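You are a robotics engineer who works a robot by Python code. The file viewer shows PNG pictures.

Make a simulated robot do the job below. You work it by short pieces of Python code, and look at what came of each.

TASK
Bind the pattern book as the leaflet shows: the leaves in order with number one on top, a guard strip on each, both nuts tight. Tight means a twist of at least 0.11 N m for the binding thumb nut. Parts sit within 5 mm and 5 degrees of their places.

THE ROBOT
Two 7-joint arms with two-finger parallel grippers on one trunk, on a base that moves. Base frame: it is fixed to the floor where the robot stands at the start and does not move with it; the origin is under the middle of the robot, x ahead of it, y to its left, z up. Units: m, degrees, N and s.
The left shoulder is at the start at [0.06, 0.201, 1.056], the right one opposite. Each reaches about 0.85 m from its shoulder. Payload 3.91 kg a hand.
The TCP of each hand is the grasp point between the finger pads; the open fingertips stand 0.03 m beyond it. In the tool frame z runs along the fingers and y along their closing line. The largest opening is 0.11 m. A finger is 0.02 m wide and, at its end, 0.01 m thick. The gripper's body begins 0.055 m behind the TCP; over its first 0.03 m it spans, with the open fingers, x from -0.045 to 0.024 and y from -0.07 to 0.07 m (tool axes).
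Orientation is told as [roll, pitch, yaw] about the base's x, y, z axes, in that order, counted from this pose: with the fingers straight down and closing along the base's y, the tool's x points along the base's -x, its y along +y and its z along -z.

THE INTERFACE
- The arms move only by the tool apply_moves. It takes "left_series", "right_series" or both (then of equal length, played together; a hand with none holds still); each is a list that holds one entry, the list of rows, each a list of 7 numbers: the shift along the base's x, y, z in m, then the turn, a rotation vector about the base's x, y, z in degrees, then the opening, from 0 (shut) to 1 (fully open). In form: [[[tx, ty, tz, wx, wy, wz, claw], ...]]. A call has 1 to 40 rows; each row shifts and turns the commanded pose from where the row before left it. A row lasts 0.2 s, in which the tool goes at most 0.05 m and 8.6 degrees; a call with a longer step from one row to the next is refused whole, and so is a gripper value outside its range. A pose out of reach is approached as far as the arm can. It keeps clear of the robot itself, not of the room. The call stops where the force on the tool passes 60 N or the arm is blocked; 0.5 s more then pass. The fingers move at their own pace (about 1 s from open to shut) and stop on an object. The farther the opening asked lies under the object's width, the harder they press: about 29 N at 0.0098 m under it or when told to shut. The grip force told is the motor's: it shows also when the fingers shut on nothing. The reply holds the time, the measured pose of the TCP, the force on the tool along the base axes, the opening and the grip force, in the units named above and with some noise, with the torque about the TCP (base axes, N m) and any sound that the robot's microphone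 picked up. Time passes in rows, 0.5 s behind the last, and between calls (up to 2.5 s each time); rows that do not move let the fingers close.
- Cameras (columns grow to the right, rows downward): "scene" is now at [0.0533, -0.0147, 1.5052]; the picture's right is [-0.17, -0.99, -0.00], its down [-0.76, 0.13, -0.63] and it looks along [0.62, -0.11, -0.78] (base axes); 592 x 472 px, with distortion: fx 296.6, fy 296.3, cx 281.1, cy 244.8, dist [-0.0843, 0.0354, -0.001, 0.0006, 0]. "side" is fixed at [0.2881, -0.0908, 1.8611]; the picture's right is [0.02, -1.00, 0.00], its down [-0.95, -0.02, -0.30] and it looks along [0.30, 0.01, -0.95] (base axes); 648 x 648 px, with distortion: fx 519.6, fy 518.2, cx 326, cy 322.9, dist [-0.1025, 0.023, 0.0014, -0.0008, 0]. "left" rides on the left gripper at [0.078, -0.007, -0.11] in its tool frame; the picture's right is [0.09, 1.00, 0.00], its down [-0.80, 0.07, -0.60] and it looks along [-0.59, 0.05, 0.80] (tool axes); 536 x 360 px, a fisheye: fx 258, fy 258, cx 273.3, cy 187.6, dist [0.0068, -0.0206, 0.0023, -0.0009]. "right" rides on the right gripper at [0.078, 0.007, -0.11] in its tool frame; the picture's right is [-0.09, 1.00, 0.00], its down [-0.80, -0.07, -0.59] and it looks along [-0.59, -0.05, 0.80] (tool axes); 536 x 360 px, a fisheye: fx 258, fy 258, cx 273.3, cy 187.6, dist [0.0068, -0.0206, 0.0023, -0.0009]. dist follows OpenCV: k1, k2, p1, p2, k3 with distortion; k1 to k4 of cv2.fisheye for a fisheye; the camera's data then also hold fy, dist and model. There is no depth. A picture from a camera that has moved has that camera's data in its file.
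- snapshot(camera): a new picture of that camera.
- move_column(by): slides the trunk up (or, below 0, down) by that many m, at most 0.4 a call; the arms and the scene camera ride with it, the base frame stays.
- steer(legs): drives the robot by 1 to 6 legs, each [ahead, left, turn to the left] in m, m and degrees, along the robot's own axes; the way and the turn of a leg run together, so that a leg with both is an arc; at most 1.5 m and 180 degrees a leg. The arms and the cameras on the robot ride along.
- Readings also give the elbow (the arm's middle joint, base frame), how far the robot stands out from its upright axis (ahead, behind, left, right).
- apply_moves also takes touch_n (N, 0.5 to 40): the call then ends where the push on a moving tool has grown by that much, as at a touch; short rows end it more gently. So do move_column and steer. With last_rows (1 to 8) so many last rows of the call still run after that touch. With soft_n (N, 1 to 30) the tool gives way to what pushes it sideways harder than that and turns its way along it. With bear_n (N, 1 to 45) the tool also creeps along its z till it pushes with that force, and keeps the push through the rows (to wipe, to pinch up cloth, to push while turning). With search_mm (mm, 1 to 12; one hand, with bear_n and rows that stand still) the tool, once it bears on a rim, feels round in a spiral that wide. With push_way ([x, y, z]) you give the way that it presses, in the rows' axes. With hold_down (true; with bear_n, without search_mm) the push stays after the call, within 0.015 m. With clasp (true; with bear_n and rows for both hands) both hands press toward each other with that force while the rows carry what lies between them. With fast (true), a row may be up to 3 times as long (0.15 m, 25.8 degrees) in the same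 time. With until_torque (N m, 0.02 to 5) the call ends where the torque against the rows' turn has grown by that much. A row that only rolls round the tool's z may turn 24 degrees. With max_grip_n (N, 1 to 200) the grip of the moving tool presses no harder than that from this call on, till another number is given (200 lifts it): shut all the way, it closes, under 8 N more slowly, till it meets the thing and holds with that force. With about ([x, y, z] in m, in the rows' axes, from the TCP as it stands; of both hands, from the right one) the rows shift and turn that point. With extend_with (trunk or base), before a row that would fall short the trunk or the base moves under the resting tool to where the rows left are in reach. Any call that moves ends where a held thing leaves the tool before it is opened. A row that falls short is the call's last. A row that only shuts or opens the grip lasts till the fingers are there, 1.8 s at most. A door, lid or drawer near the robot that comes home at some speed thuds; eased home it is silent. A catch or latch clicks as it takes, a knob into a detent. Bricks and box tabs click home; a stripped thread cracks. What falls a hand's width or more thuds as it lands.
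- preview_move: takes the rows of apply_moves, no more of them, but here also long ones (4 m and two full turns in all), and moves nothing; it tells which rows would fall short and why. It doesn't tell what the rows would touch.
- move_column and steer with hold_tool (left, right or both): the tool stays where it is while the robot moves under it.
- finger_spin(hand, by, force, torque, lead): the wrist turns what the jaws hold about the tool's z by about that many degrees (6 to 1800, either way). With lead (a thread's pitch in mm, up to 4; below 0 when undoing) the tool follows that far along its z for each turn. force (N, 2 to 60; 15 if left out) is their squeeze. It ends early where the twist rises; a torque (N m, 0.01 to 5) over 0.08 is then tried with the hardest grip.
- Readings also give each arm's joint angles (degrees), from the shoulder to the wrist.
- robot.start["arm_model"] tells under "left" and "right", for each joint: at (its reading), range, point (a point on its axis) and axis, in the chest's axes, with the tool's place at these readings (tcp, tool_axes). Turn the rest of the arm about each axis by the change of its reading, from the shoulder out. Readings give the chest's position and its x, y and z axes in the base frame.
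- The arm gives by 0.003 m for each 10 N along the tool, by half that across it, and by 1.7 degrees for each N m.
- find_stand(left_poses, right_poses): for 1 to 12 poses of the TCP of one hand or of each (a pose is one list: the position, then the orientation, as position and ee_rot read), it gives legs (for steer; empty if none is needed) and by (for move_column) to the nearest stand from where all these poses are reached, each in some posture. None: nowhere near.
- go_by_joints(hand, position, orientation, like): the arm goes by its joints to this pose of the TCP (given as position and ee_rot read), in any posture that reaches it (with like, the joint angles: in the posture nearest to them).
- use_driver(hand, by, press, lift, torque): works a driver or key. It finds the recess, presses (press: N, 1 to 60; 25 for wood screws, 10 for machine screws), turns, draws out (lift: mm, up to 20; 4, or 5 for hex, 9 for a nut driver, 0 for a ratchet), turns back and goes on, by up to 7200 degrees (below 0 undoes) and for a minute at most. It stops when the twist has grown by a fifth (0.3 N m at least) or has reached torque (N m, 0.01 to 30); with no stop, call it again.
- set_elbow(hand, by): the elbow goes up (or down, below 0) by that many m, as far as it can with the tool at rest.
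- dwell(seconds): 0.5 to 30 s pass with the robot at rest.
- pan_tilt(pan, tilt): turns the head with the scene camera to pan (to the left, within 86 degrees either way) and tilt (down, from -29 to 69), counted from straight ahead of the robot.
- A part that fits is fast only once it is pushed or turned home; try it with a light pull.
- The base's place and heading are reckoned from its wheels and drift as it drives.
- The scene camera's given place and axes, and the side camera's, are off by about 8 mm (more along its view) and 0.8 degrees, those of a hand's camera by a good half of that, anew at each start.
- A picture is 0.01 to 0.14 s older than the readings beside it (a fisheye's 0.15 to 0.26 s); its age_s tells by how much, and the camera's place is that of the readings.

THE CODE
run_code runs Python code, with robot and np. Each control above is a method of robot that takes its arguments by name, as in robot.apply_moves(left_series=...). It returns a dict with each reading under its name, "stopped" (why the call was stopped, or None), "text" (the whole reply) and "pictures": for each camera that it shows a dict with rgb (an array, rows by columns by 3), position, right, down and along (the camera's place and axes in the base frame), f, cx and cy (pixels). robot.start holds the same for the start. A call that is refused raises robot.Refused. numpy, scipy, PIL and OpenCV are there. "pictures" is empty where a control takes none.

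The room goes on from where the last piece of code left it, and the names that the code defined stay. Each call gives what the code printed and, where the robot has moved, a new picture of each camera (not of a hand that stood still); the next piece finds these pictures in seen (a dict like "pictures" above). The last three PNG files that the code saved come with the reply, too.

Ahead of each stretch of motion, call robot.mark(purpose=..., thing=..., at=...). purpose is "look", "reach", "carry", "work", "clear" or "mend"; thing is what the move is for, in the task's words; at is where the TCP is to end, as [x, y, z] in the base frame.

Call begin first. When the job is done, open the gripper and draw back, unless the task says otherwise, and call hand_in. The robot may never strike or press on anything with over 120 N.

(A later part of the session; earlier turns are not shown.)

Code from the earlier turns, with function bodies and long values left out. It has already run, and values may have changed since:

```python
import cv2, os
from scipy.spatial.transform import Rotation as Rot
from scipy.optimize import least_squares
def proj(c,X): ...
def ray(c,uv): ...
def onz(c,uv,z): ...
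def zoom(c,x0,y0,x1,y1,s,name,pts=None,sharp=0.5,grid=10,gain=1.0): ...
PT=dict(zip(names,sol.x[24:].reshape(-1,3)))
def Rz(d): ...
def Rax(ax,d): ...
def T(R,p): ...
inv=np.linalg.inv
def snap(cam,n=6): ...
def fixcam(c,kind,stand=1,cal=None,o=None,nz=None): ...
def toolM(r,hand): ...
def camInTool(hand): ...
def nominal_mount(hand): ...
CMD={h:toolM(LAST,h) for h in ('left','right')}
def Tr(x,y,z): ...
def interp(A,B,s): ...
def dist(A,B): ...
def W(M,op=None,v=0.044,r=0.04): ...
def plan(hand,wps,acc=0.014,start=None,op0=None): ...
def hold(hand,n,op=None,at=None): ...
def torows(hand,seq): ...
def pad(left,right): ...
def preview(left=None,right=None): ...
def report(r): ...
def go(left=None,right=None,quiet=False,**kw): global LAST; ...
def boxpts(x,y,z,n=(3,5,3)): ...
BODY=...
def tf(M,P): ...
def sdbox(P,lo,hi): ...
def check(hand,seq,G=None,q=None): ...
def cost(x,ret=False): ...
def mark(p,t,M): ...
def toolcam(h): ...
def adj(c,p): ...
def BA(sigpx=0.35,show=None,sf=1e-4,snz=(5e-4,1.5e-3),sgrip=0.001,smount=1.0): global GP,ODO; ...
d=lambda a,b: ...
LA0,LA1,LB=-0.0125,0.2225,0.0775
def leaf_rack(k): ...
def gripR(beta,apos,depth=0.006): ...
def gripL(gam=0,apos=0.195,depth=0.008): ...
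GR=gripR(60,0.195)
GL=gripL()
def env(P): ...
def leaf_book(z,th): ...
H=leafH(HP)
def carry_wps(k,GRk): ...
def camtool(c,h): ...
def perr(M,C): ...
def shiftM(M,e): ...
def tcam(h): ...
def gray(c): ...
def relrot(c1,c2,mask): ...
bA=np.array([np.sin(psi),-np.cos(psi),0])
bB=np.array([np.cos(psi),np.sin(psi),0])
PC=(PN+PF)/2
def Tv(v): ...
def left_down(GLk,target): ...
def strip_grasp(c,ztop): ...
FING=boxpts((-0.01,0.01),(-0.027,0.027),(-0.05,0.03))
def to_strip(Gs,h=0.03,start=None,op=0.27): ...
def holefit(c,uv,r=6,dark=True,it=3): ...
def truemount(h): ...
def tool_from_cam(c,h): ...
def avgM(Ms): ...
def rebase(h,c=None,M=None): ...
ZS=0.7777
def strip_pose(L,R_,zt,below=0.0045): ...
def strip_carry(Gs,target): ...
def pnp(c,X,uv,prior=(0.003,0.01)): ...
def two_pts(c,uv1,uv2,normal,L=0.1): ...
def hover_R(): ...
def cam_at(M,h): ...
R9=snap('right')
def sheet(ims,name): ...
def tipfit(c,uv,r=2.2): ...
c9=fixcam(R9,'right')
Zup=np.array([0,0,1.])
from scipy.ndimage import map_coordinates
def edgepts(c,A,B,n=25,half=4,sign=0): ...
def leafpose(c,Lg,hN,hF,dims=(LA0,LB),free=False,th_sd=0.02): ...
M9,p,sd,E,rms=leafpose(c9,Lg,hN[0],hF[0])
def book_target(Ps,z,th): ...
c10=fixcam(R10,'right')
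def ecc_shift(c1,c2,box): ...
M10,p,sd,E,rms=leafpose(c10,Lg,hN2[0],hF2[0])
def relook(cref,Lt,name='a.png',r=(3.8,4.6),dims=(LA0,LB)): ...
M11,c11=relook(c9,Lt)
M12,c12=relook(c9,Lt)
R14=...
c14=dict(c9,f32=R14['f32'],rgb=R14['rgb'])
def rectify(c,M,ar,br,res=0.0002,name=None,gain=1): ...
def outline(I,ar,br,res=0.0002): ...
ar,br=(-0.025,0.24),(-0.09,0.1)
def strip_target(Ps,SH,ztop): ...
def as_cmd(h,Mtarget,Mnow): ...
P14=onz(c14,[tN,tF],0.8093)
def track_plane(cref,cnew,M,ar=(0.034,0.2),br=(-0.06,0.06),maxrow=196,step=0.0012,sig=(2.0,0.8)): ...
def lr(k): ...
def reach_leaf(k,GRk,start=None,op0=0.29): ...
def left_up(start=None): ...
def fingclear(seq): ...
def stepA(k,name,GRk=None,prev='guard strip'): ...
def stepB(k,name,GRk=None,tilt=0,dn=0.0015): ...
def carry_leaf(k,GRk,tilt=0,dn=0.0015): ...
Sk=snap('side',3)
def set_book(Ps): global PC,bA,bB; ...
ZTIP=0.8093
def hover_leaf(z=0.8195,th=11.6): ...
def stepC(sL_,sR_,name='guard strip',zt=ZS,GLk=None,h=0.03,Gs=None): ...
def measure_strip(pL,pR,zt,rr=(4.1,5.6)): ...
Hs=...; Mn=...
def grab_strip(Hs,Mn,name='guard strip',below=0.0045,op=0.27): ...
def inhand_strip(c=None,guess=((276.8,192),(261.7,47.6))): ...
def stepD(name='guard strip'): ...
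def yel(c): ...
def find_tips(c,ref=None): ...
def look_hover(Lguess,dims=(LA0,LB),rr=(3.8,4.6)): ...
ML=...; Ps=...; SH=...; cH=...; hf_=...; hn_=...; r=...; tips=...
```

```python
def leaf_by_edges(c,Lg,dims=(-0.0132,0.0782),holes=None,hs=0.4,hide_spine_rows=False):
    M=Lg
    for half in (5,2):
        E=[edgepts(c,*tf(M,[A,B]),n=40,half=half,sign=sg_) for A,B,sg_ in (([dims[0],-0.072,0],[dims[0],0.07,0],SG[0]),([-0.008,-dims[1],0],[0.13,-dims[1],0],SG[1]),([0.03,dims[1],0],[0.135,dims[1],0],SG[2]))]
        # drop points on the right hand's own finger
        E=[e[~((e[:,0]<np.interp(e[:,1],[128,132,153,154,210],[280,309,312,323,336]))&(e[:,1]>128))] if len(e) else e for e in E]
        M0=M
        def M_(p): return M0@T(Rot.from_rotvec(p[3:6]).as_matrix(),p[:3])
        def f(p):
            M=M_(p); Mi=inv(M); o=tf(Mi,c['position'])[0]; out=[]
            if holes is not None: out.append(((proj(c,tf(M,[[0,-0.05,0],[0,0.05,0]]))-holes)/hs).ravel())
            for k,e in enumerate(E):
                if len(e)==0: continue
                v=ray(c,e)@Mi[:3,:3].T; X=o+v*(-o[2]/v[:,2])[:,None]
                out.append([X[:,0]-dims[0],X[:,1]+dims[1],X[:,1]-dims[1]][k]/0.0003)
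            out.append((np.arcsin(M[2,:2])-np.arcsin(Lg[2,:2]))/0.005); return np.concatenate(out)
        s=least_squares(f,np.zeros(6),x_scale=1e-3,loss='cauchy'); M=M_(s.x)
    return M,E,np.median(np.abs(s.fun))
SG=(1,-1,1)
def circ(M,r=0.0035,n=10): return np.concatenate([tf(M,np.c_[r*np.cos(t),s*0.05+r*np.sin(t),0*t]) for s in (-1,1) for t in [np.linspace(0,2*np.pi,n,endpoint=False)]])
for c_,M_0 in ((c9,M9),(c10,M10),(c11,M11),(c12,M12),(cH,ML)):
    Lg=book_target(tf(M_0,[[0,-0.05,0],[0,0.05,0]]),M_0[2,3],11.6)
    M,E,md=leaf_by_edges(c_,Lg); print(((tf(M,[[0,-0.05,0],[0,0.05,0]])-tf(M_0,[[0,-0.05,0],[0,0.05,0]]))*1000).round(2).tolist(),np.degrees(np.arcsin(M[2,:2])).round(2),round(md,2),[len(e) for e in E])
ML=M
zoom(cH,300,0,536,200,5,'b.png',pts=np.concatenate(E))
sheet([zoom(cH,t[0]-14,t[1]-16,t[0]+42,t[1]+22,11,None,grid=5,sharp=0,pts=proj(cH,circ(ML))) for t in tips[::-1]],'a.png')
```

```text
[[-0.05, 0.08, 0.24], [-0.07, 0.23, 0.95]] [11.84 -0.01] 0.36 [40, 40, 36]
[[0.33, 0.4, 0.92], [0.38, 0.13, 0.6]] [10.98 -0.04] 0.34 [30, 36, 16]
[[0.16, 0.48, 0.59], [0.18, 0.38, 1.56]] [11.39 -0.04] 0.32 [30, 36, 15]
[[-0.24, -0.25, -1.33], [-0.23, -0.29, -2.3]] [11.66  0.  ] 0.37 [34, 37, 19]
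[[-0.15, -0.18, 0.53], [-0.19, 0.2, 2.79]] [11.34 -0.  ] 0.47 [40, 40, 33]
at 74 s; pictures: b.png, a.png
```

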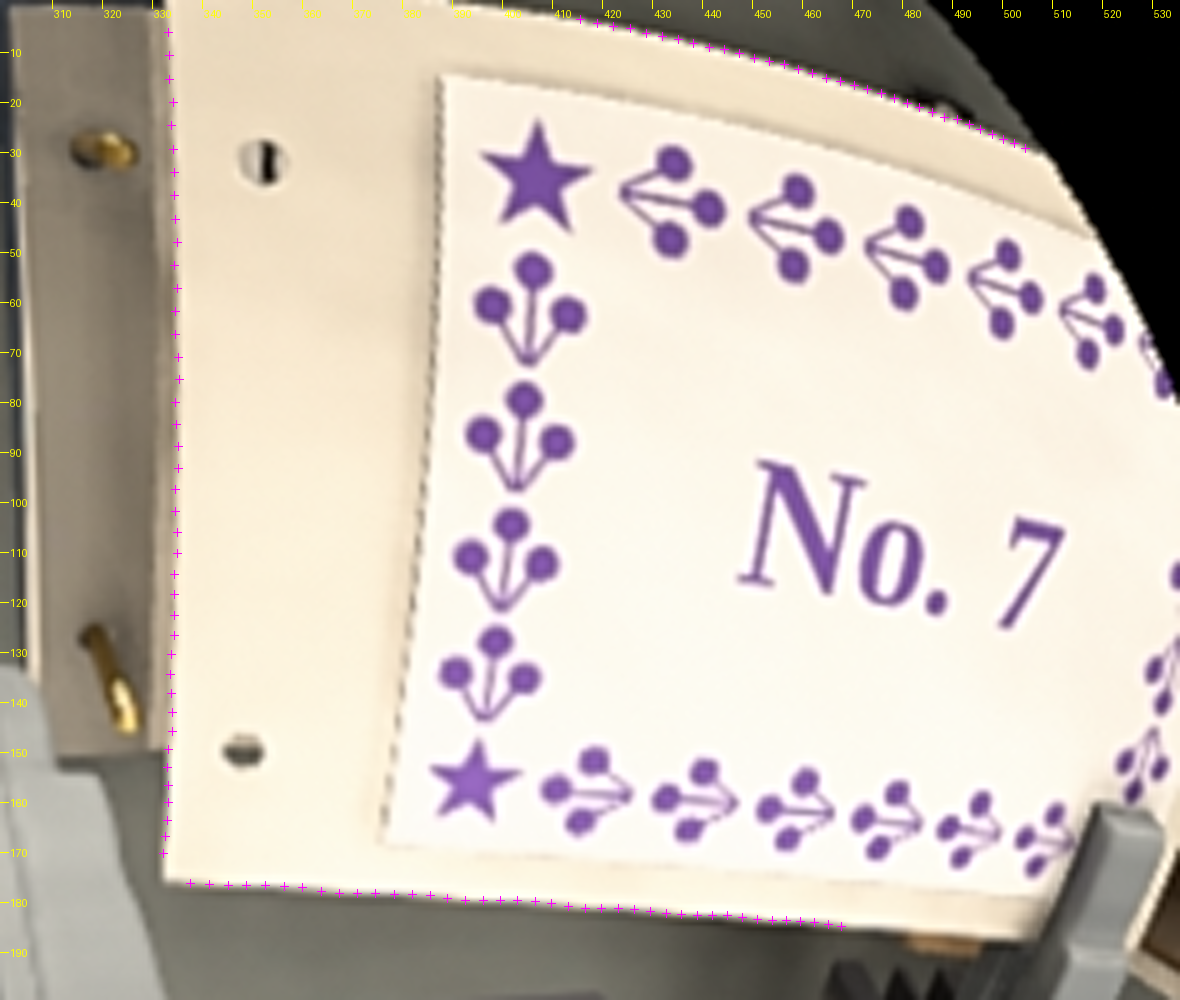

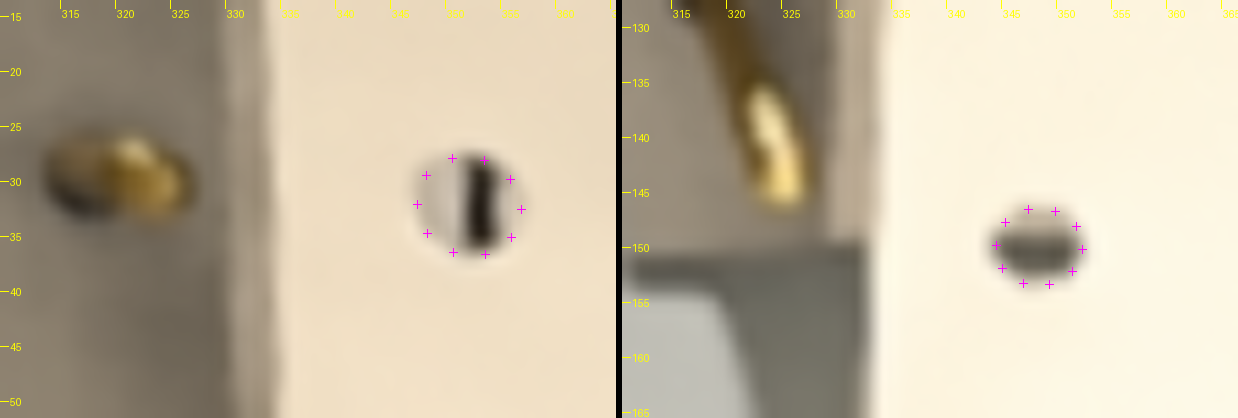

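```python
HOLES=np.array([[0,-0.05,0],[0,0.05,0]])
def over_tips(Ps,ML,name,ff=(0.0004,-0.0007,0),dz=0.0045,th=11.5):
    Gin=inv(ML)@CMD['left']; zt=Ps[0,2]
    Lt=book_target(Ps+ff,zt+dz,th); mid=book_target(Ps+ff,zt+dz+0.004,th)
    mark('carry',name,Lt@Gin); s=plan('left',[W(mid@Gin,v=0.008,r=0.004),W(Lt@Gin,v=0.004)],acc=0.004)
    go(left=s+[s[-1]]); return book_target(Ps,zt+dz,th)
def relook(cref,Lt,Ps,dims=(-0.0132,0.0782),name='a.png'):
    c=snap('right'); c=dict(cref,f32=c['f32'],rgb=c['rgb'])
    M,E,md=leaf_by_edges(c,Lt,dims)
    sh=np.mean([ecc_shift(cref,c,b)[0] for b in ((30,40,90,110),(95,95,135,140))],0)*1.25
    Pn=onz(c,proj(c,Ps)+sh,Ps[0,2])
    d=tf(M,HOLES)-Pn; print('holes minus tips (a,b,z) mm',(np.c_[d@bA,d@bB,d[:,2]]*1000).round(2).tolist(),'tilt',np.degrees(np.arcsin(M[2,:2])).round(2),'fit',round(md,2),'bg shift',sh)
    pr=proj(c,Pn); sheet([zoom(c,p[0]-14,p[1]-14,p[0]+15,p[1]+15,14,None,grid=5,sharp=0,pts=np.r_[proj(c,circ(M)),[p]]) for p in pr[::-1]],name)
    return M,Pn,c
Lt=over_tips(Ps,ML,'leaf number 7')
M2,Pn,c2=relook(cH,Lt,Ps)
```

```text
left [0.5378, 0.0601, 0.8516] err mm [-0.2  0.9 -0.7] deg [0.25 0.05 0.11] F [0.5, 0.0, 0.3] T [-0.06, 0.03, 0.02] open 0.0026 29.4 q [-52, 89, -3, 92, 2, -76, -89]
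right [0.5443, 0.2988, 0.8919] err mm [-0.3 -1.1  0.4] deg [ 0.3   0.05 -0.1 ] F [-0.1, 0.2, -0.4] T [0.01, 0.04, -0.01] open 0.0229 29.1 q [14, 62, 35, 61, -53, 74, -103]
t 75.8 chest [0.0806, -0.1532, 1.0542] stopped: None ["left joints allow a turn about the tool's z of: [80.0, -330.0]"]
holes minus tips (a,b,z) mm [[-0.49, -0.74, 5.9], [-1.4, -0.79, 5.86]] tilt [11.53 -0.03] fit 0.39 bg shift [-0.6625  0.375 ]
at 76 s; pictures: scene, left, side, a.png
```

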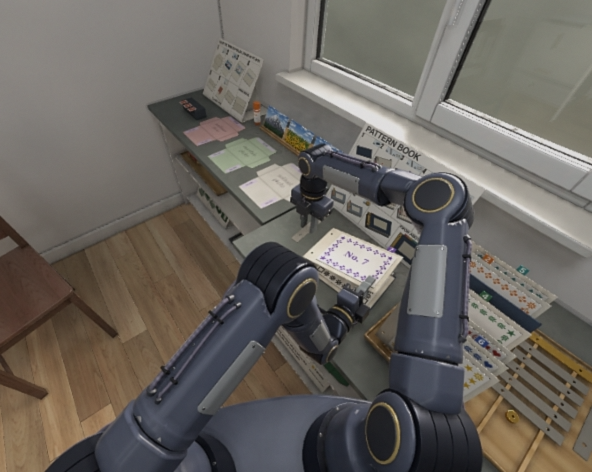

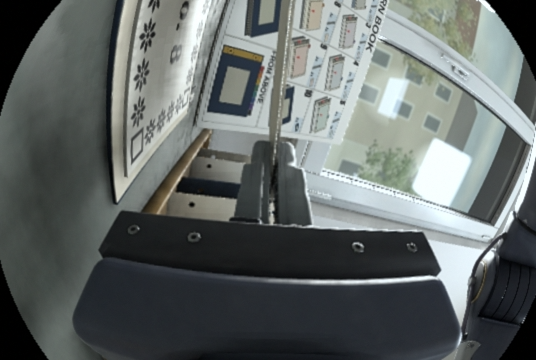

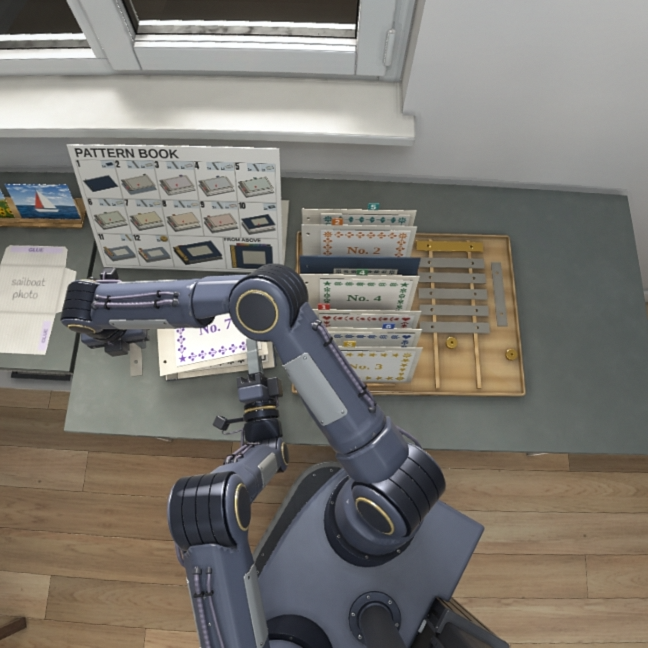

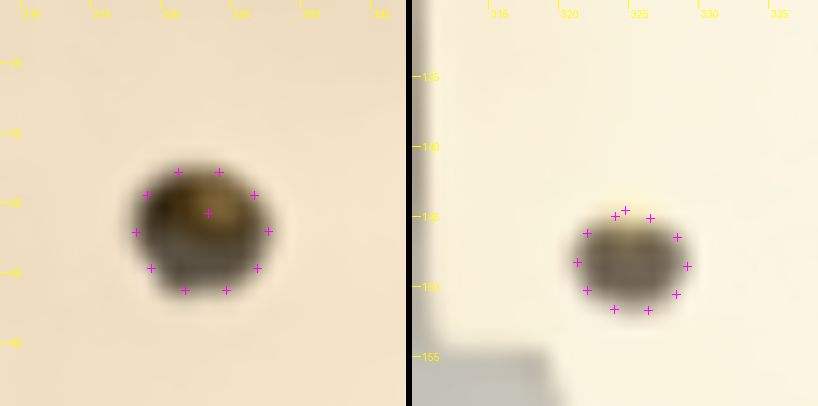

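```python
def thread(M2,Pn,depth=0.009,gain=0.8,th=11.7):
    Gin=inv(M2)@CMD['left']; zt=Pn[0,2]; Hn=tf(M2,HOLES); Pt=Hn+(Pn-Hn)*gain
    L1_=book_target(Pt,zt+0.003,11.55); Lt=book_target(Pt,zt-depth,th)
    sL=[(interp(M2,L1_,0.6)@Gin,0),(L1_@Gin,0)]+[(interp(L1_,Lt,s)@Gin,0) for s in (0.15,0.33,0.55,0.8,1,1)]
    print('TCP z',sL[-1][0][2,3]); go(left=sL); return book_target(Pn,zt-depth,th)
Lt=thread(M2,Pn)
M3,Pn3,c3=relook(cH,Lt,Ps)
```

```text
TCP z 0.8379233545486231
left [0.5381, 0.0597, 0.8387] err mm [0.9 0.8 0.8] deg [ 0.05 -0.16  0.06] F [-0.8, -0.2, -1.0] T [-0.06, 0.04, -0.01] open 0.0026 29.1 q [-51, 91, -3, 90, 1, -77, -88]
right [0.5443, 0.2989, 0.8918] err mm [-0.3 -1.   0.3] deg [ 0.28  0.15 -0.1 ] F [0.0, -0.9, 0.0] T [0.01, 0.01, 0.01] open 0.0229 29.1 q [14, 62, 35, 61, -53, 74, -103]
t 77.5 chest [0.0806, -0.1532, 1.0542] stopped: None ["left joints allow a turn about the tool's z of: [80.0, -320.0]"]
holes minus tips (a,b,z) mm [[-0.04, 1.63, -8.36], [0.43, 1.59, -8.44]] tilt [11.74 -0.05] fit 0.35 bg shift [-0.675   0.3438]
at 78 s; pictures: scene, left, side, a.png
```

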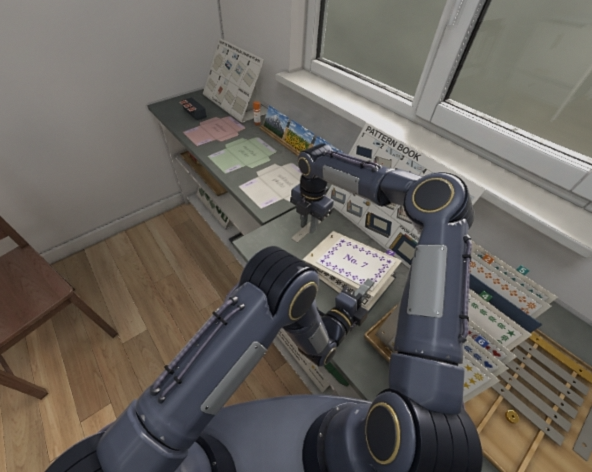

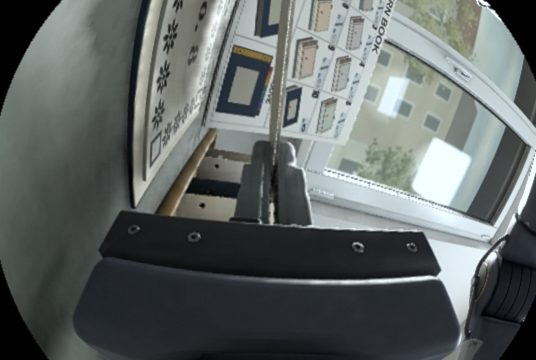

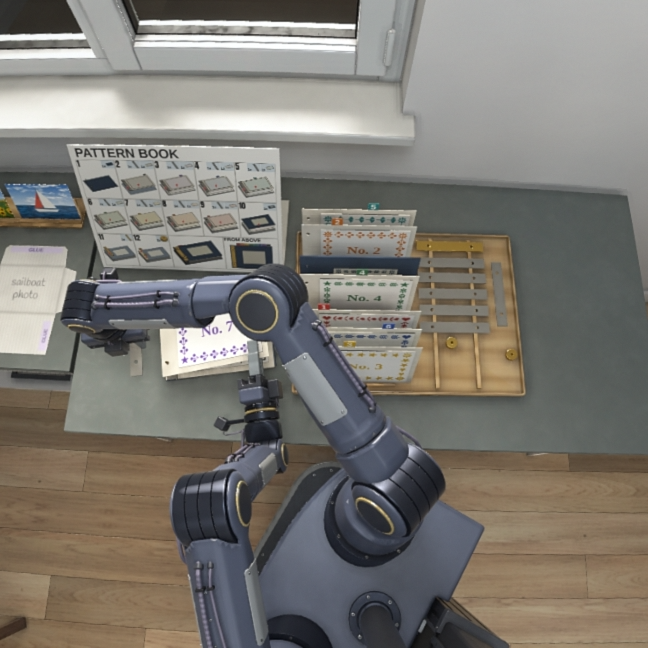

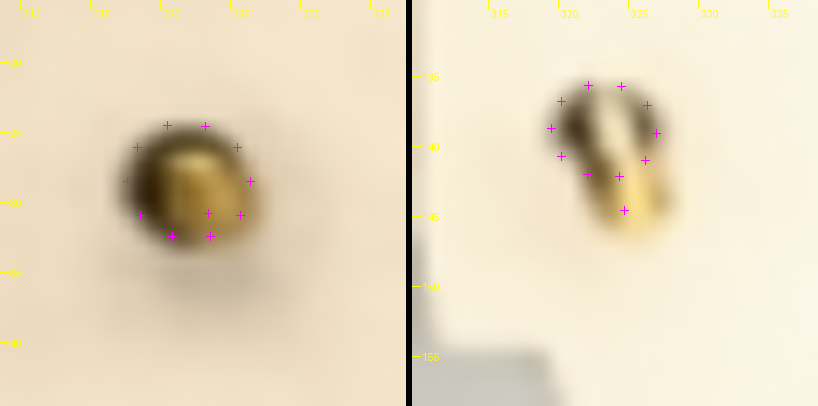

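```python
ZB=0.7652; PITCH=0.0035
def let_down(n_on,name):
    top=ZB+PITCH*n_on; w=2*((CMD['left'][2,3]-top-0.008)/0.98-0.012); o=float(np.clip(w/0.11,0.2,0.95)); print('opening',o)
    outL=CMD['left']@Tr(0,0,-0.055); mark('clear',name,outL)
    n=max(3,int(round(o/0.16))); s=[(CMD['left'],o*x) for x in np.linspace(0,1,n+1)[1:]**1.3]
    s+=plan('left',[W(outL,o,v=0.02)],acc=0.01,op0=o)+hold('left',1,o,at=outL)
    return go(left=s)
def look_laid(n_on,ztip):
    c=fixcam(snap('right'),'right'); tips=find_tips(c,(R14,[(324.2,140.0),(323.5,25.5)])); P2=two_pts(c,tips[0],tips[1],Zup)
    P=onz(c,tips,(ztip+P2[0,2])/2); print('tips',np.round(tips,2).tolist(),P.round(4).tolist(),'z by spacing',P2[0,2].round(4))
    zf=P[0,2]-ZTIP+ZB+PITCH*n_on+0.0015; Bk=book_target(P,zf,0)
    sheet([zoom(c,t[0]-16,t[1]-24,t[0]+10,t[1]+8,13,None,grid=5,sharp=0,pts=[t]) for t in tips[::-1]]+[outline(rectify(c,Bk,ar,br,0.00045),ar,br,0.00045)],'a.png')
    return c,P,book_target(P,zf+0.002,0)
r=let_down(1,'leaf number 7')
cL,PL,Bk=look_laid(1,Ps[0,2])
```

```text
opening 0.917687468434567
left [0.4829, 0.0497, 0.8388] err mm [-0.1  0.   0.9] deg [0.19 0.26 0.08] F [0.8, -0.2, 0.5] T [0.0, 0.02, -0.01] open 0.1016 0.0 q [-51, 90, -2, 102, 0, -86, -88]
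right [0.5443, 0.2989, 0.8918] err mm [-0.3 -1.   0.3] deg [ 0.3   0.05 -0.1 ] F [0.2, 0.4, 0.2] T [-0.01, 0.01, -0.01] open 0.0229 29.1 q [14, 62, 35, 61, -53, 74, -103]
t 81.7 chest [0.0805, -0.1532, 1.0545] stopped: None ["left joints allow a turn about the tool's z of: [80.0, -330.0]"]
tips [[325.18, 143.91], [324.16, 30.23]] [[0.5277, 0.2517, 0.8076], [0.6262, 0.2688, 0.8076]] z by spacing 0.8075
at 82 s; pictures: scene, left, side, a.png
```

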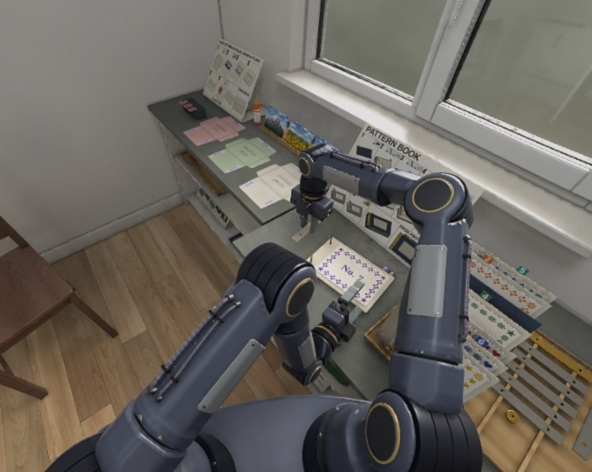

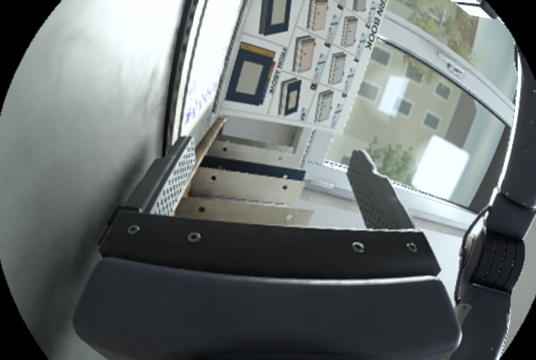

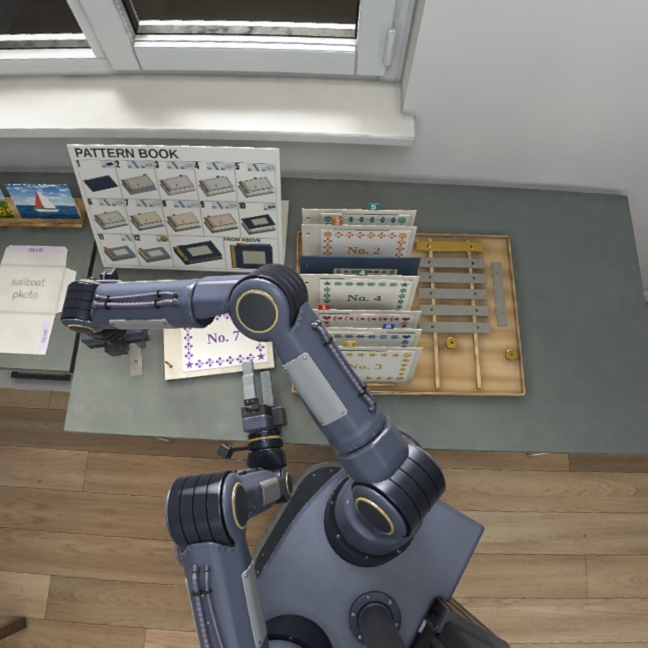

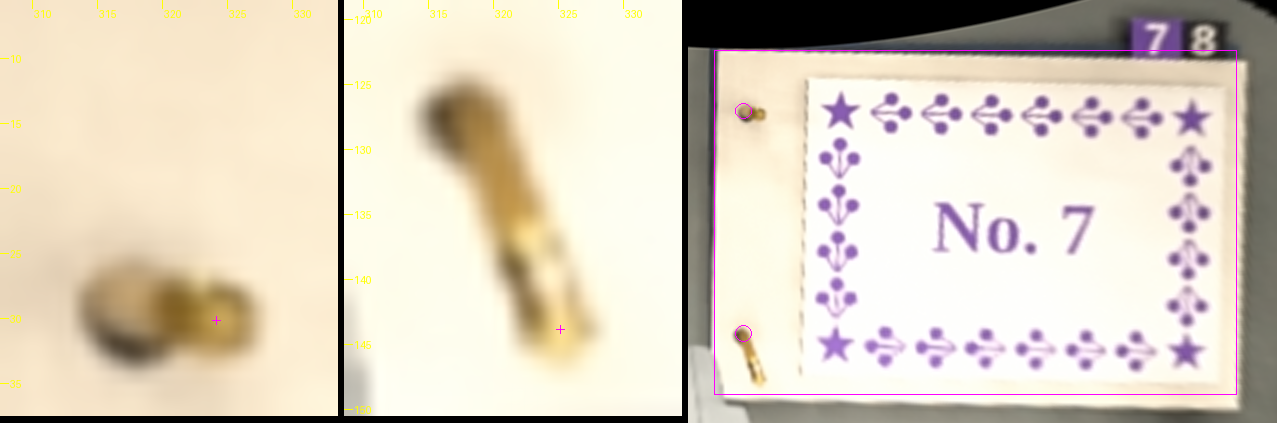

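```python
def laid_pose(c,Bk,dims=(-0.0132,0.0782,0.2226)):
    M=Bk@T(Rz(-1.2),[0,-0.0007,0])
    for half in (5,2):
        L_=[([dims[0],-0.04,0],[dims[0],0.07,0],1),([0.02,-dims[1],0],[0.2,-dims[1],0],-1),([0.05,dims[1],0],[0.16,dims[1],0],1),([dims[2],-0.06,0],[dims[2],0.06,0],-1)]
        E=[edgepts(c,*tf(M,[A,B]),n=30,half=half,sign=s_) for A,B,s_ in L_]; M0=M
        def M_(p): return M0@T(Rot.from_rotvec(p[3:6]).as_matrix(),p[:3])
        def f(p):
            Mi=inv(M_(p)); o=tf(Mi,c['position'])[0]; out=[]
            for k,e in enumerate(E):
                if len(e)==0: continue
                v=ray(c,e)@Mi[:3,:3].T; X=o+v*(-o[2]/v[:,2])[:,None]
                out.append([X[:,0]-dims[0],X[:,1]+dims[1],X[:,1]-dims[1],X[:,0]-dims[2]][k]/0.0003)
            out.append(np.arcsin(M_(p)[2,:2])/[0.03,0.005]); return np.concatenate(out)
        s=least_squares(f,np.zeros(6),x_scale=1e-3,loss='cauchy'); M=M_(s.x)
    return M,np.median(np.abs(s.fun))
for c_,P_,z_ in ((c14,P14,0.7675),(cL,PL,0.770)):
    B_=book_target(P_,z_,0); M,md=laid_pose(c_,B_); D=inv(B_)@M
    print('below tips',round((P_[0,2]-M[2,3])*1000,1),'offset',(D[:2,3]*1000).round(1),'yaw',np.degrees(np.arctan2(D[1,0],D[0,0])).round(2),'tilt',np.degrees(np.arcsin(M[2,:2])).round(2),md)
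Lk=snap('left'); zoom(Lk,140,0,260,190,6,'a.png')
```

```text
below tips 43.1 offset [ 0.1 -1.2] yaw -1.15 tilt [0.25 0.05] 0.4769274987213857
below tips 38.0 offset [-0.4 -0.9] yaw -1.15 tilt [0.21 0.26] 0.5210584249640329
at 82 s; pictures: a.png
```

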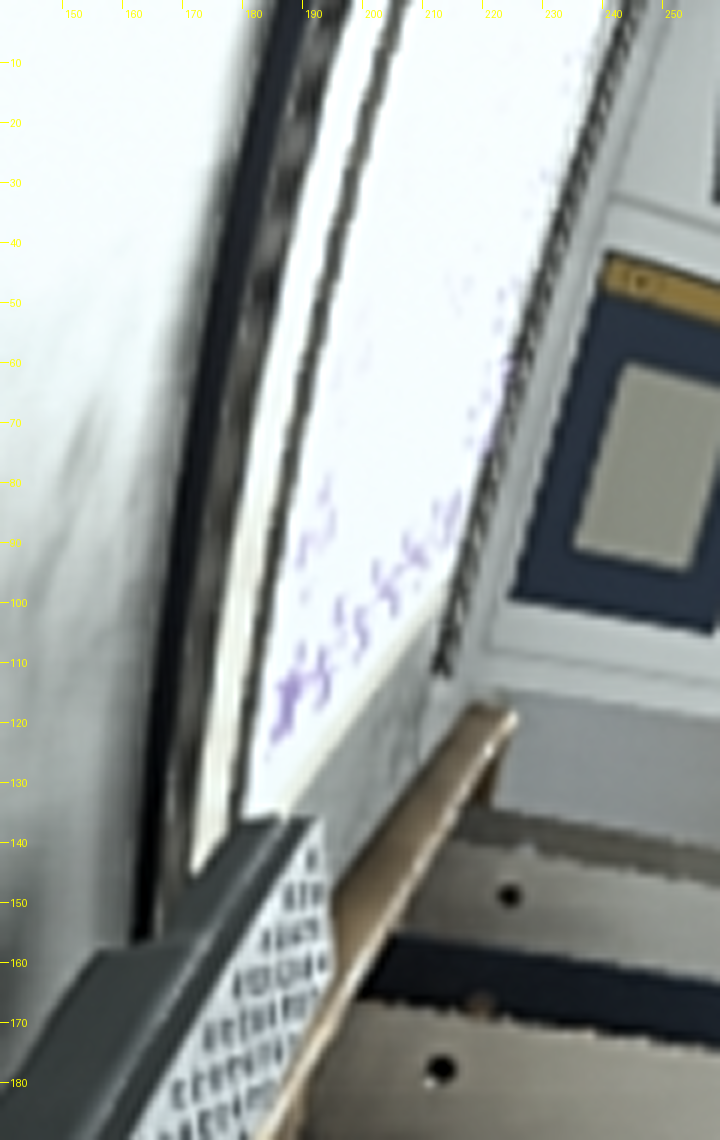

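```python
def strip_inhand_now(c,SH,hn,hf):
    h2=holefit(c,hf,6.7,it=4)[0]; d=h2-hf; print('far hole shift px',d.round(2))
    return two_pts(tcam('right'),hn+[d[0]*-0.3,0],h2,Zup) if np.abs(d).max()<1.5 else None
def strip_over(cL,PL,Bk,SH,name='guard strip',dz=0.0075,ff=(0,0,0)):
    Mn=tool_from_cam(cL,'right'); Tg=as_cmd('right',strip_target(PL+ff,SH,PL[0,2]+dz),Mn); mark('carry',name,Tg)
    s=plan('right',[W(Tr(0,0,0.012)@Tg,v=0.025,r=0.01),W(Tg,v=0.008)],acc=0.008); go(right=s+[s[-1]])
    return strip_check(cL,PL,Bk,SH,Tg@inv(CMD['right']))
def strip_check(cL,PL,Bk,SH,_=None,guess=None):
    c=fixcam(snap('right'),'right'); c,p,rms,n=track_plane(cL,c,Bk); M=tool_from_cam(c,'right'); d=tf(inv(M),PL)-SH
    print('tips minus holes (tool) mm',(d*1000).round(2).tolist(),'rms',round(rms,2),'adj',(p[:3]*1000).round(1),np.degrees(p[3:6]).round(2))
    pr=proj(c,PL); hp=proj(tcam('right'),SH); sheet([zoom(c,h_[0]-15,h_[1]-15,h_[0]+16,h_[1]+16,13,None,grid=5,sharp=0,pts=[p_],gain=1.2) for p_,h_ in zip(pr[::-1],hp[::-1])],'a.png')
    return M,c
SH2=strip_inhand_now(cL,SH,hn_,hf_); print(SH2)
Ms,cs_=strip_over(cL,PL,Bk,SH2)
```

```text
far hole shift px [ 0.67 -0.94]
[[-0.0343 -0.0001  0.0257]
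 [ 0.0657  0.0002  0.0257]]
left [0.4832, 0.0499, 0.8389] err mm [0.2 0.2 1. ] deg [0.19 0.26 0.08] F [-0.2, -0.5, -0.8] T [0.0, 0.05, 0.0] open 0.1016 0.1 q [-51, 90, -2, 102, 0, -86, -88]
right [0.5572, 0.2565, 0.84] err mm [-1.6 -0.5 -0.3] deg [ 0.37 -0.22 -0.17] F [-0.6, 0.6, 0.1] T [-0.05, 0.0, 0.0] open 0.0229 28.5 q [20, 61, 33, 71, -56, 65, -101]
t 83.7 chest [0.0805, -0.1534, 1.0545] stopped: None ["right joints allow a turn about the tool's z of: [310.0, -70.0]"]
tips minus holes (tool) mm [[1.1, 0.6, 5.61], [1.08, 0.43, 6.12]] rms 0.29 adj [-1.4 -1.4 -0.2] [-0.03  0.   -0.06]
at 84 s; pictures: scene, right, side, a.png
```

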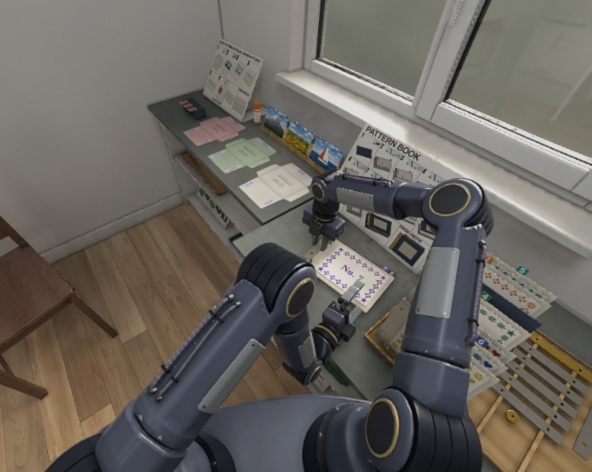

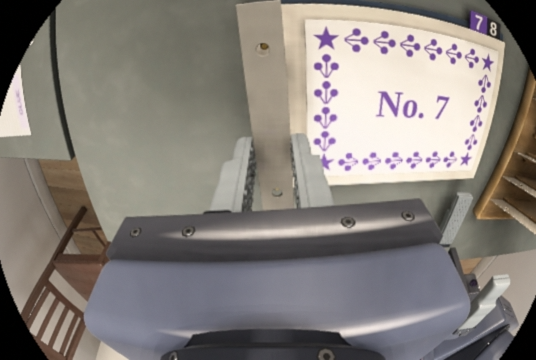

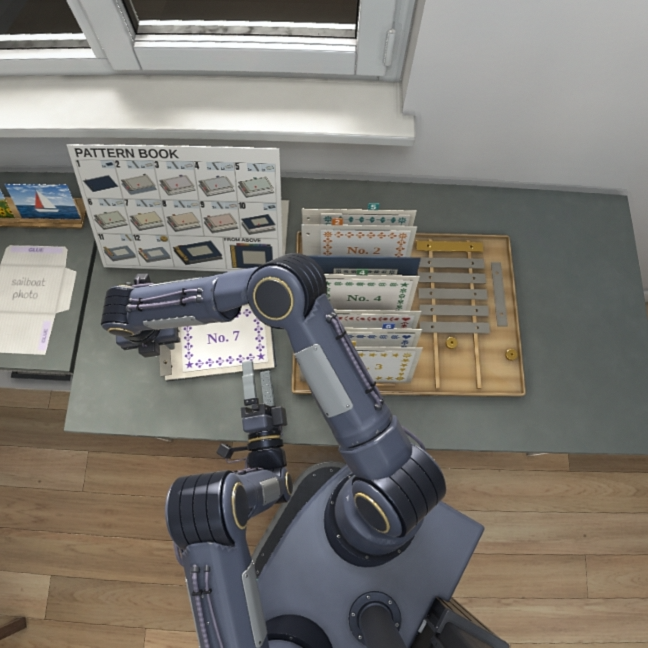

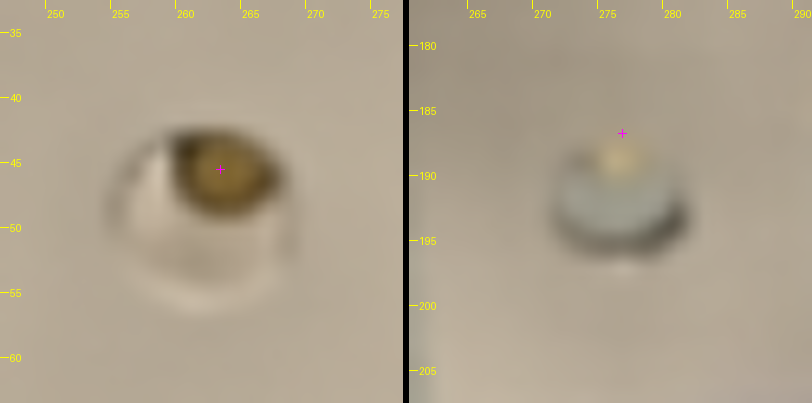

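```python
def strip_down(Ms,PL,SH,n_on,gain=0.85,below=None):
    Hn=tf(Ms,SH); Pt=PL.copy(); Pt[:,:2]=Hn[:,:2]+(PL-Hn)[:,:2]*gain
    zleaf=PL[0,2]-(0.0425-PITCH*n_on) if below is None else PL[0,2]-below
    over=0.03-SH[:,2].mean()
    T1=as_cmd('right',strip_target(Pt,SH,PL[0,2]+0.004),Ms); T2=as_cmd('right',strip_target(Pt,SH,zleaf+0.002+over),Ms)
    s=[(interp(CMD['right'],T1,0.7),0),(T1,0)]+plan('right',[W(T1@Tr(0,0,0.008),v=0.004,r=0),W(T2,v=0.012)],acc=0.005,start=T1)+[(T2,0)]
    r=go(right=s); c=snap('right',3); zoom(c,200,0,400,225,3,'b.png'); return r
PITCH=0.0036
r=strip_down(Ms,PL,SH,1)
```

```text
left [0.4832, 0.0499, 0.8389] err mm [0.2 0.2 1. ] deg [0.19 0.26 0.08] F [-1.1, 0.3, -0.3] T [0.0, 0.0, -0.04] open 0.1016 0.1 q [-51, 90, -2, 102, 0, -86, -88]
right [0.5592, 0.2542, 0.8028] err mm [-1.2 -2.5  0.8] deg [-0.02 -0.08  0.12] F [0.9, 0.0, 0.0] T [0.03, -0.03, 0.0] open 0.0229 28.6 q [21, 65, 32, 70, -58, 63, -100]
t 85.9 chest [0.0805, -0.1534, 1.0542] stopped: None ["right joints allow a turn about the tool's z of: [320.0, -70.0]"]
at 86 s; pictures: scene, right, side, b.png
```

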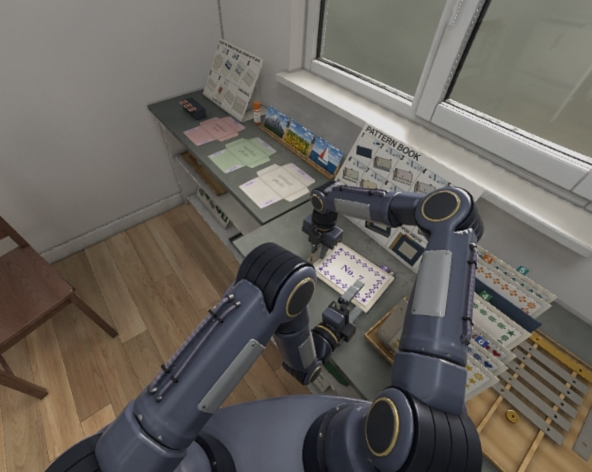

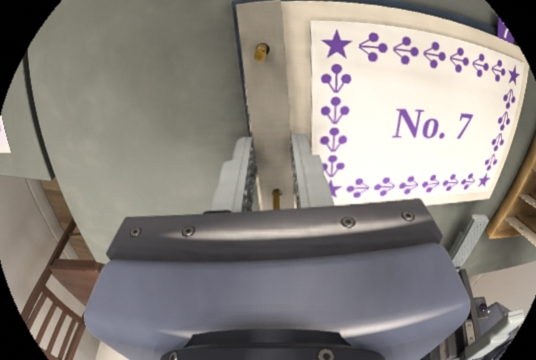

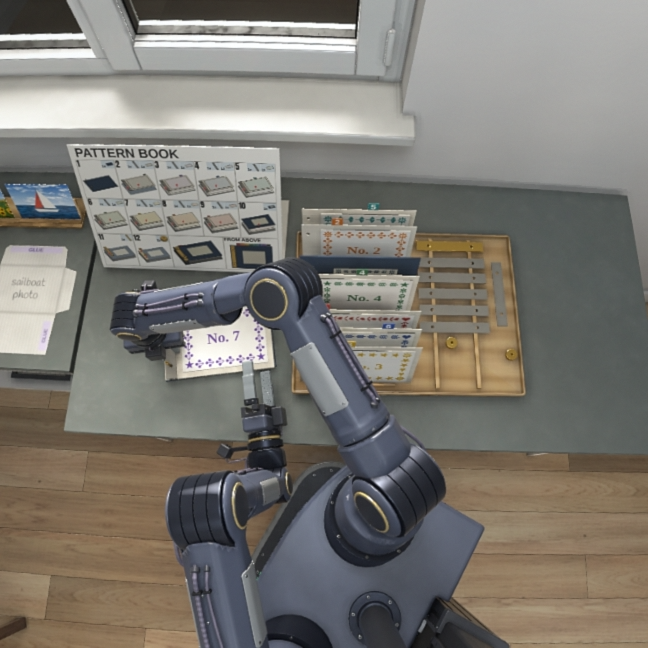

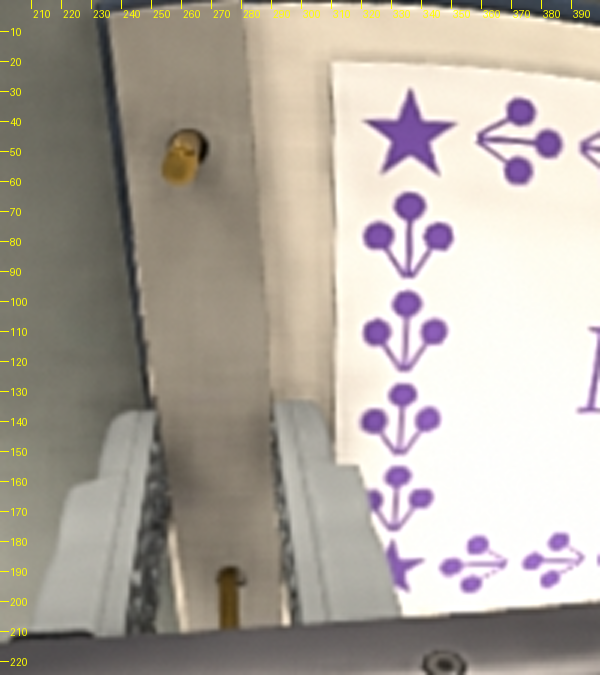

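```python
RACK_D=np.array([-0.0007,-0.0005,-0.0003])
LEAFD=boxpts((LA0,LA1),(-LB,LB),(0,0),(24,16,1))
def clear_left(seq,GRk):
    Mi=inv(H@GL); out=[]
    for M,_ in seq:
        P=tf(Mi@M@inv(GRk),LEAFD)
        out.append(min(sdbox(P,np.array([-0.01,0.022,-0.055]),np.array([0.01,0.034,0.03])).min(),sdbox(P,np.array([-0.01,-0.034,-0.055]),np.array([0.01,-0.022,0.03])).min(),sdbox(P,np.array([-0.045,-0.07,-0.14]),np.array([0.105,0.07,-0.055])).min()))
    return np.array(out).round(3)
def carry_leaf(k,GRk,tilt=0,dn=0.0015):
    Lr=lr(k); G=Lr@GRk
    tl_=lambda h_,t_: Lr@Tr(0,h_-LB,0.002)@T(Rax([1,0,0],t_),[0,0,0])@Tr(0,LB,0)
    top=tl_(0.197,tilt)@Tr(0,0,0.006)@GRk; pre=H@Tr(0,0.06,dn)@GRk
    wp=[W(tl_(0.045,tilt*0.3)@GRk,0,v=0.03,r=0.02),W(tl_(0.1,tilt*0.8)@GRk,0,r=0.03),W(top,0,r=0.03)]
    if k<3: wp.append(W(Tr(0.02*(3-k),-0.005*(3-k),0.004*(3-k))@interp(top,pre,0.5),0,r=0.06))
    wp+=[W(pre,0,r=0.02),W(H@Tr(0,0,dn)@GRk,0,v=0.025)]
    return plan('right',wp,start=G,op0=0)
for k in (0,1,2,3,4):
    s=carry_leaf(k,GR); print(k,clear_left(s,GR)); print('  ',np.array([env(tf(M@inv(GR),LEAFD))[0] for M,_ in s]).round(3))
```

```text
0 [0.071 0.071 0.069 0.069 0.069 0.07  0.071 0.063 0.04  0.023 0.038 0.059 0.067 0.064 0.053 0.04  0.033 0.026 0.021 0.021 0.021]
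   [-0.004 -0.004 -0.003 -0.003 -0.002 -0.001  0.001  0.021  0.027  0.03   0.035  0.041  0.044  0.047  0.052  0.061  0.071  0.081  0.083  0.083  0.083]
1 [0.071 0.063 0.06  0.06  0.06  0.06  0.06  0.054 0.04  0.037 0.048 0.061 0.065 0.061 0.05  0.039 0.032 0.026 0.021 0.021 0.021]
   [-0.04  -0.039 -0.039 -0.039 -0.038 -0.037 -0.005  0.022  0.026  0.028  0.032  0.037  0.041  0.045  0.05   0.06   0.071  0.081  0.083  0.083  0.083]
2 [0.078 0.072 0.071 0.071 0.071 0.07  0.069 0.064 0.056 0.052 0.058 0.064 0.063 0.057 0.048 0.037 0.032 0.026 0.021 0.021 0.021]
   [-0.076 -0.075 -0.075 -0.074 -0.066 -0.039 -0.005  0.021  0.025  0.027  0.03   0.034  0.038  0.042  0.049  0.059  0.071  0.081  0.083  0.083  0.083]
3 [0.098 0.095 0.095 0.095 0.094 0.093 0.092 0.087 0.079 0.07  0.069 0.067 0.061 0.054 0.045 0.035 0.031 0.025 0.021 0.021 0.021]
   [-0.096 -0.095 -0.098 -0.094 -0.068 -0.041 -0.008  0.02   0.024  0.025  0.027  0.031  0.034  0.039  0.047  0.058  0.071  0.081  0.083  0.083  0.083]
4 [0.124 0.123 0.123 0.123 0.122 0.121 0.119 0.115 0.106 0.097 0.093 0.086 0.077 0.065 0.052 0.039 0.032 0.025 0.021 0.021 0.021]
   [-0.096 -0.095 -0.098 -0.094 -0.068 -0.041 -0.008  0.02   0.024  0.025  0.027  0.031  0.034  0.04   0.048  0.059  0.071  0.081  0.083  0.083  0.083]
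at 86 s; pictures: none, as the robot has not moved
```

```python
def fetch(k,name,GRk=None,tilt=0,lo=0.0015,hi=0.0045):
    r=stepA(k,name,GRk)
    if r['stopped'] or not lo<r['right_opening']<hi or np.linalg.norm(r['right_contact_force'])>8: print('CHECK grasp'); return False
    r=stepB(k,name,GRk,tilt)
    if r is None or r['stopped'] or not lo<r['left_opening']<hi or not lo<r['right_opening']<hi: print('CHECK handover'); return False
    zoom(snap('side',3),140,180,400,400,3,'b.png'); return True
ok=fetch(1,'leaf number 6')
```

```text
left [0.5537, 0.0646, 0.9821] err mm [-0.4  0.3 -0. ] deg [-0.08  0.13  0.19] F [0.3, -0.3, 0.0] T [0.02, 0.01, 0.02] open 0.0445 0.0 q [-43, 84, -13, 76, -49, -88, -54]
right [0.5747, -0.2347, 0.9147] err mm [-0.   0.5  0.6] deg [-0.32  0.07 -0.28] F [0.2, 0.0, 0.3] T [-0.04, 0.02, 0.01] open 0.0025 29.0 q [100, 12, 19, 113, 18, 60, -120]
t 93.2 chest [0.0796, -0.1561, 1.0558] stopped: None ['left_mean force: [-0.01, 0.1, -0.24]', 'right_mean force: [0.26, -0.14, 0.21]', "left joints allow a turn about the tool's z of: [150.0, -230.0]", "right joints allow a turn about the tool's z of: [300.0, -60.0]"]
left [0.5539, 0.0642, 0.9824] err mm [-0.2 -0.1  0.3] deg [-0.17 -0.17  0.04] F [-1.9, 1.1, 1.0] T [-0.14, -0.12, -0.03] open 0.0024 29.0 q [-43, 84, -13, 76, -49, -88, -54]
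right [0.6682, -0.0034, 1.0326] err mm [ 0.4 -0.4 -1.2] deg [-0.15  0.18  0.06] F [1.3, -0.4, -0.7] T [0.06, -0.02, 0.01] open 0.0025 29.0 q [74, 26, 27, 88, 40, 78, -34]
t 99.5 chest [0.0819, -0.1544, 1.0544] stopped: None ['left_mean force: [-0.98, 0.88, 0.37]', 'right_mean force: [1.07, -0.47, -0.94]', "left joints allow a turn about the tool's z of: [150.0, -230.0]", "right joints allow a turn about the tool's z of: [210.0, -210.0]"]
at 100 s; pictures: scene, right, left, side, b.png
```

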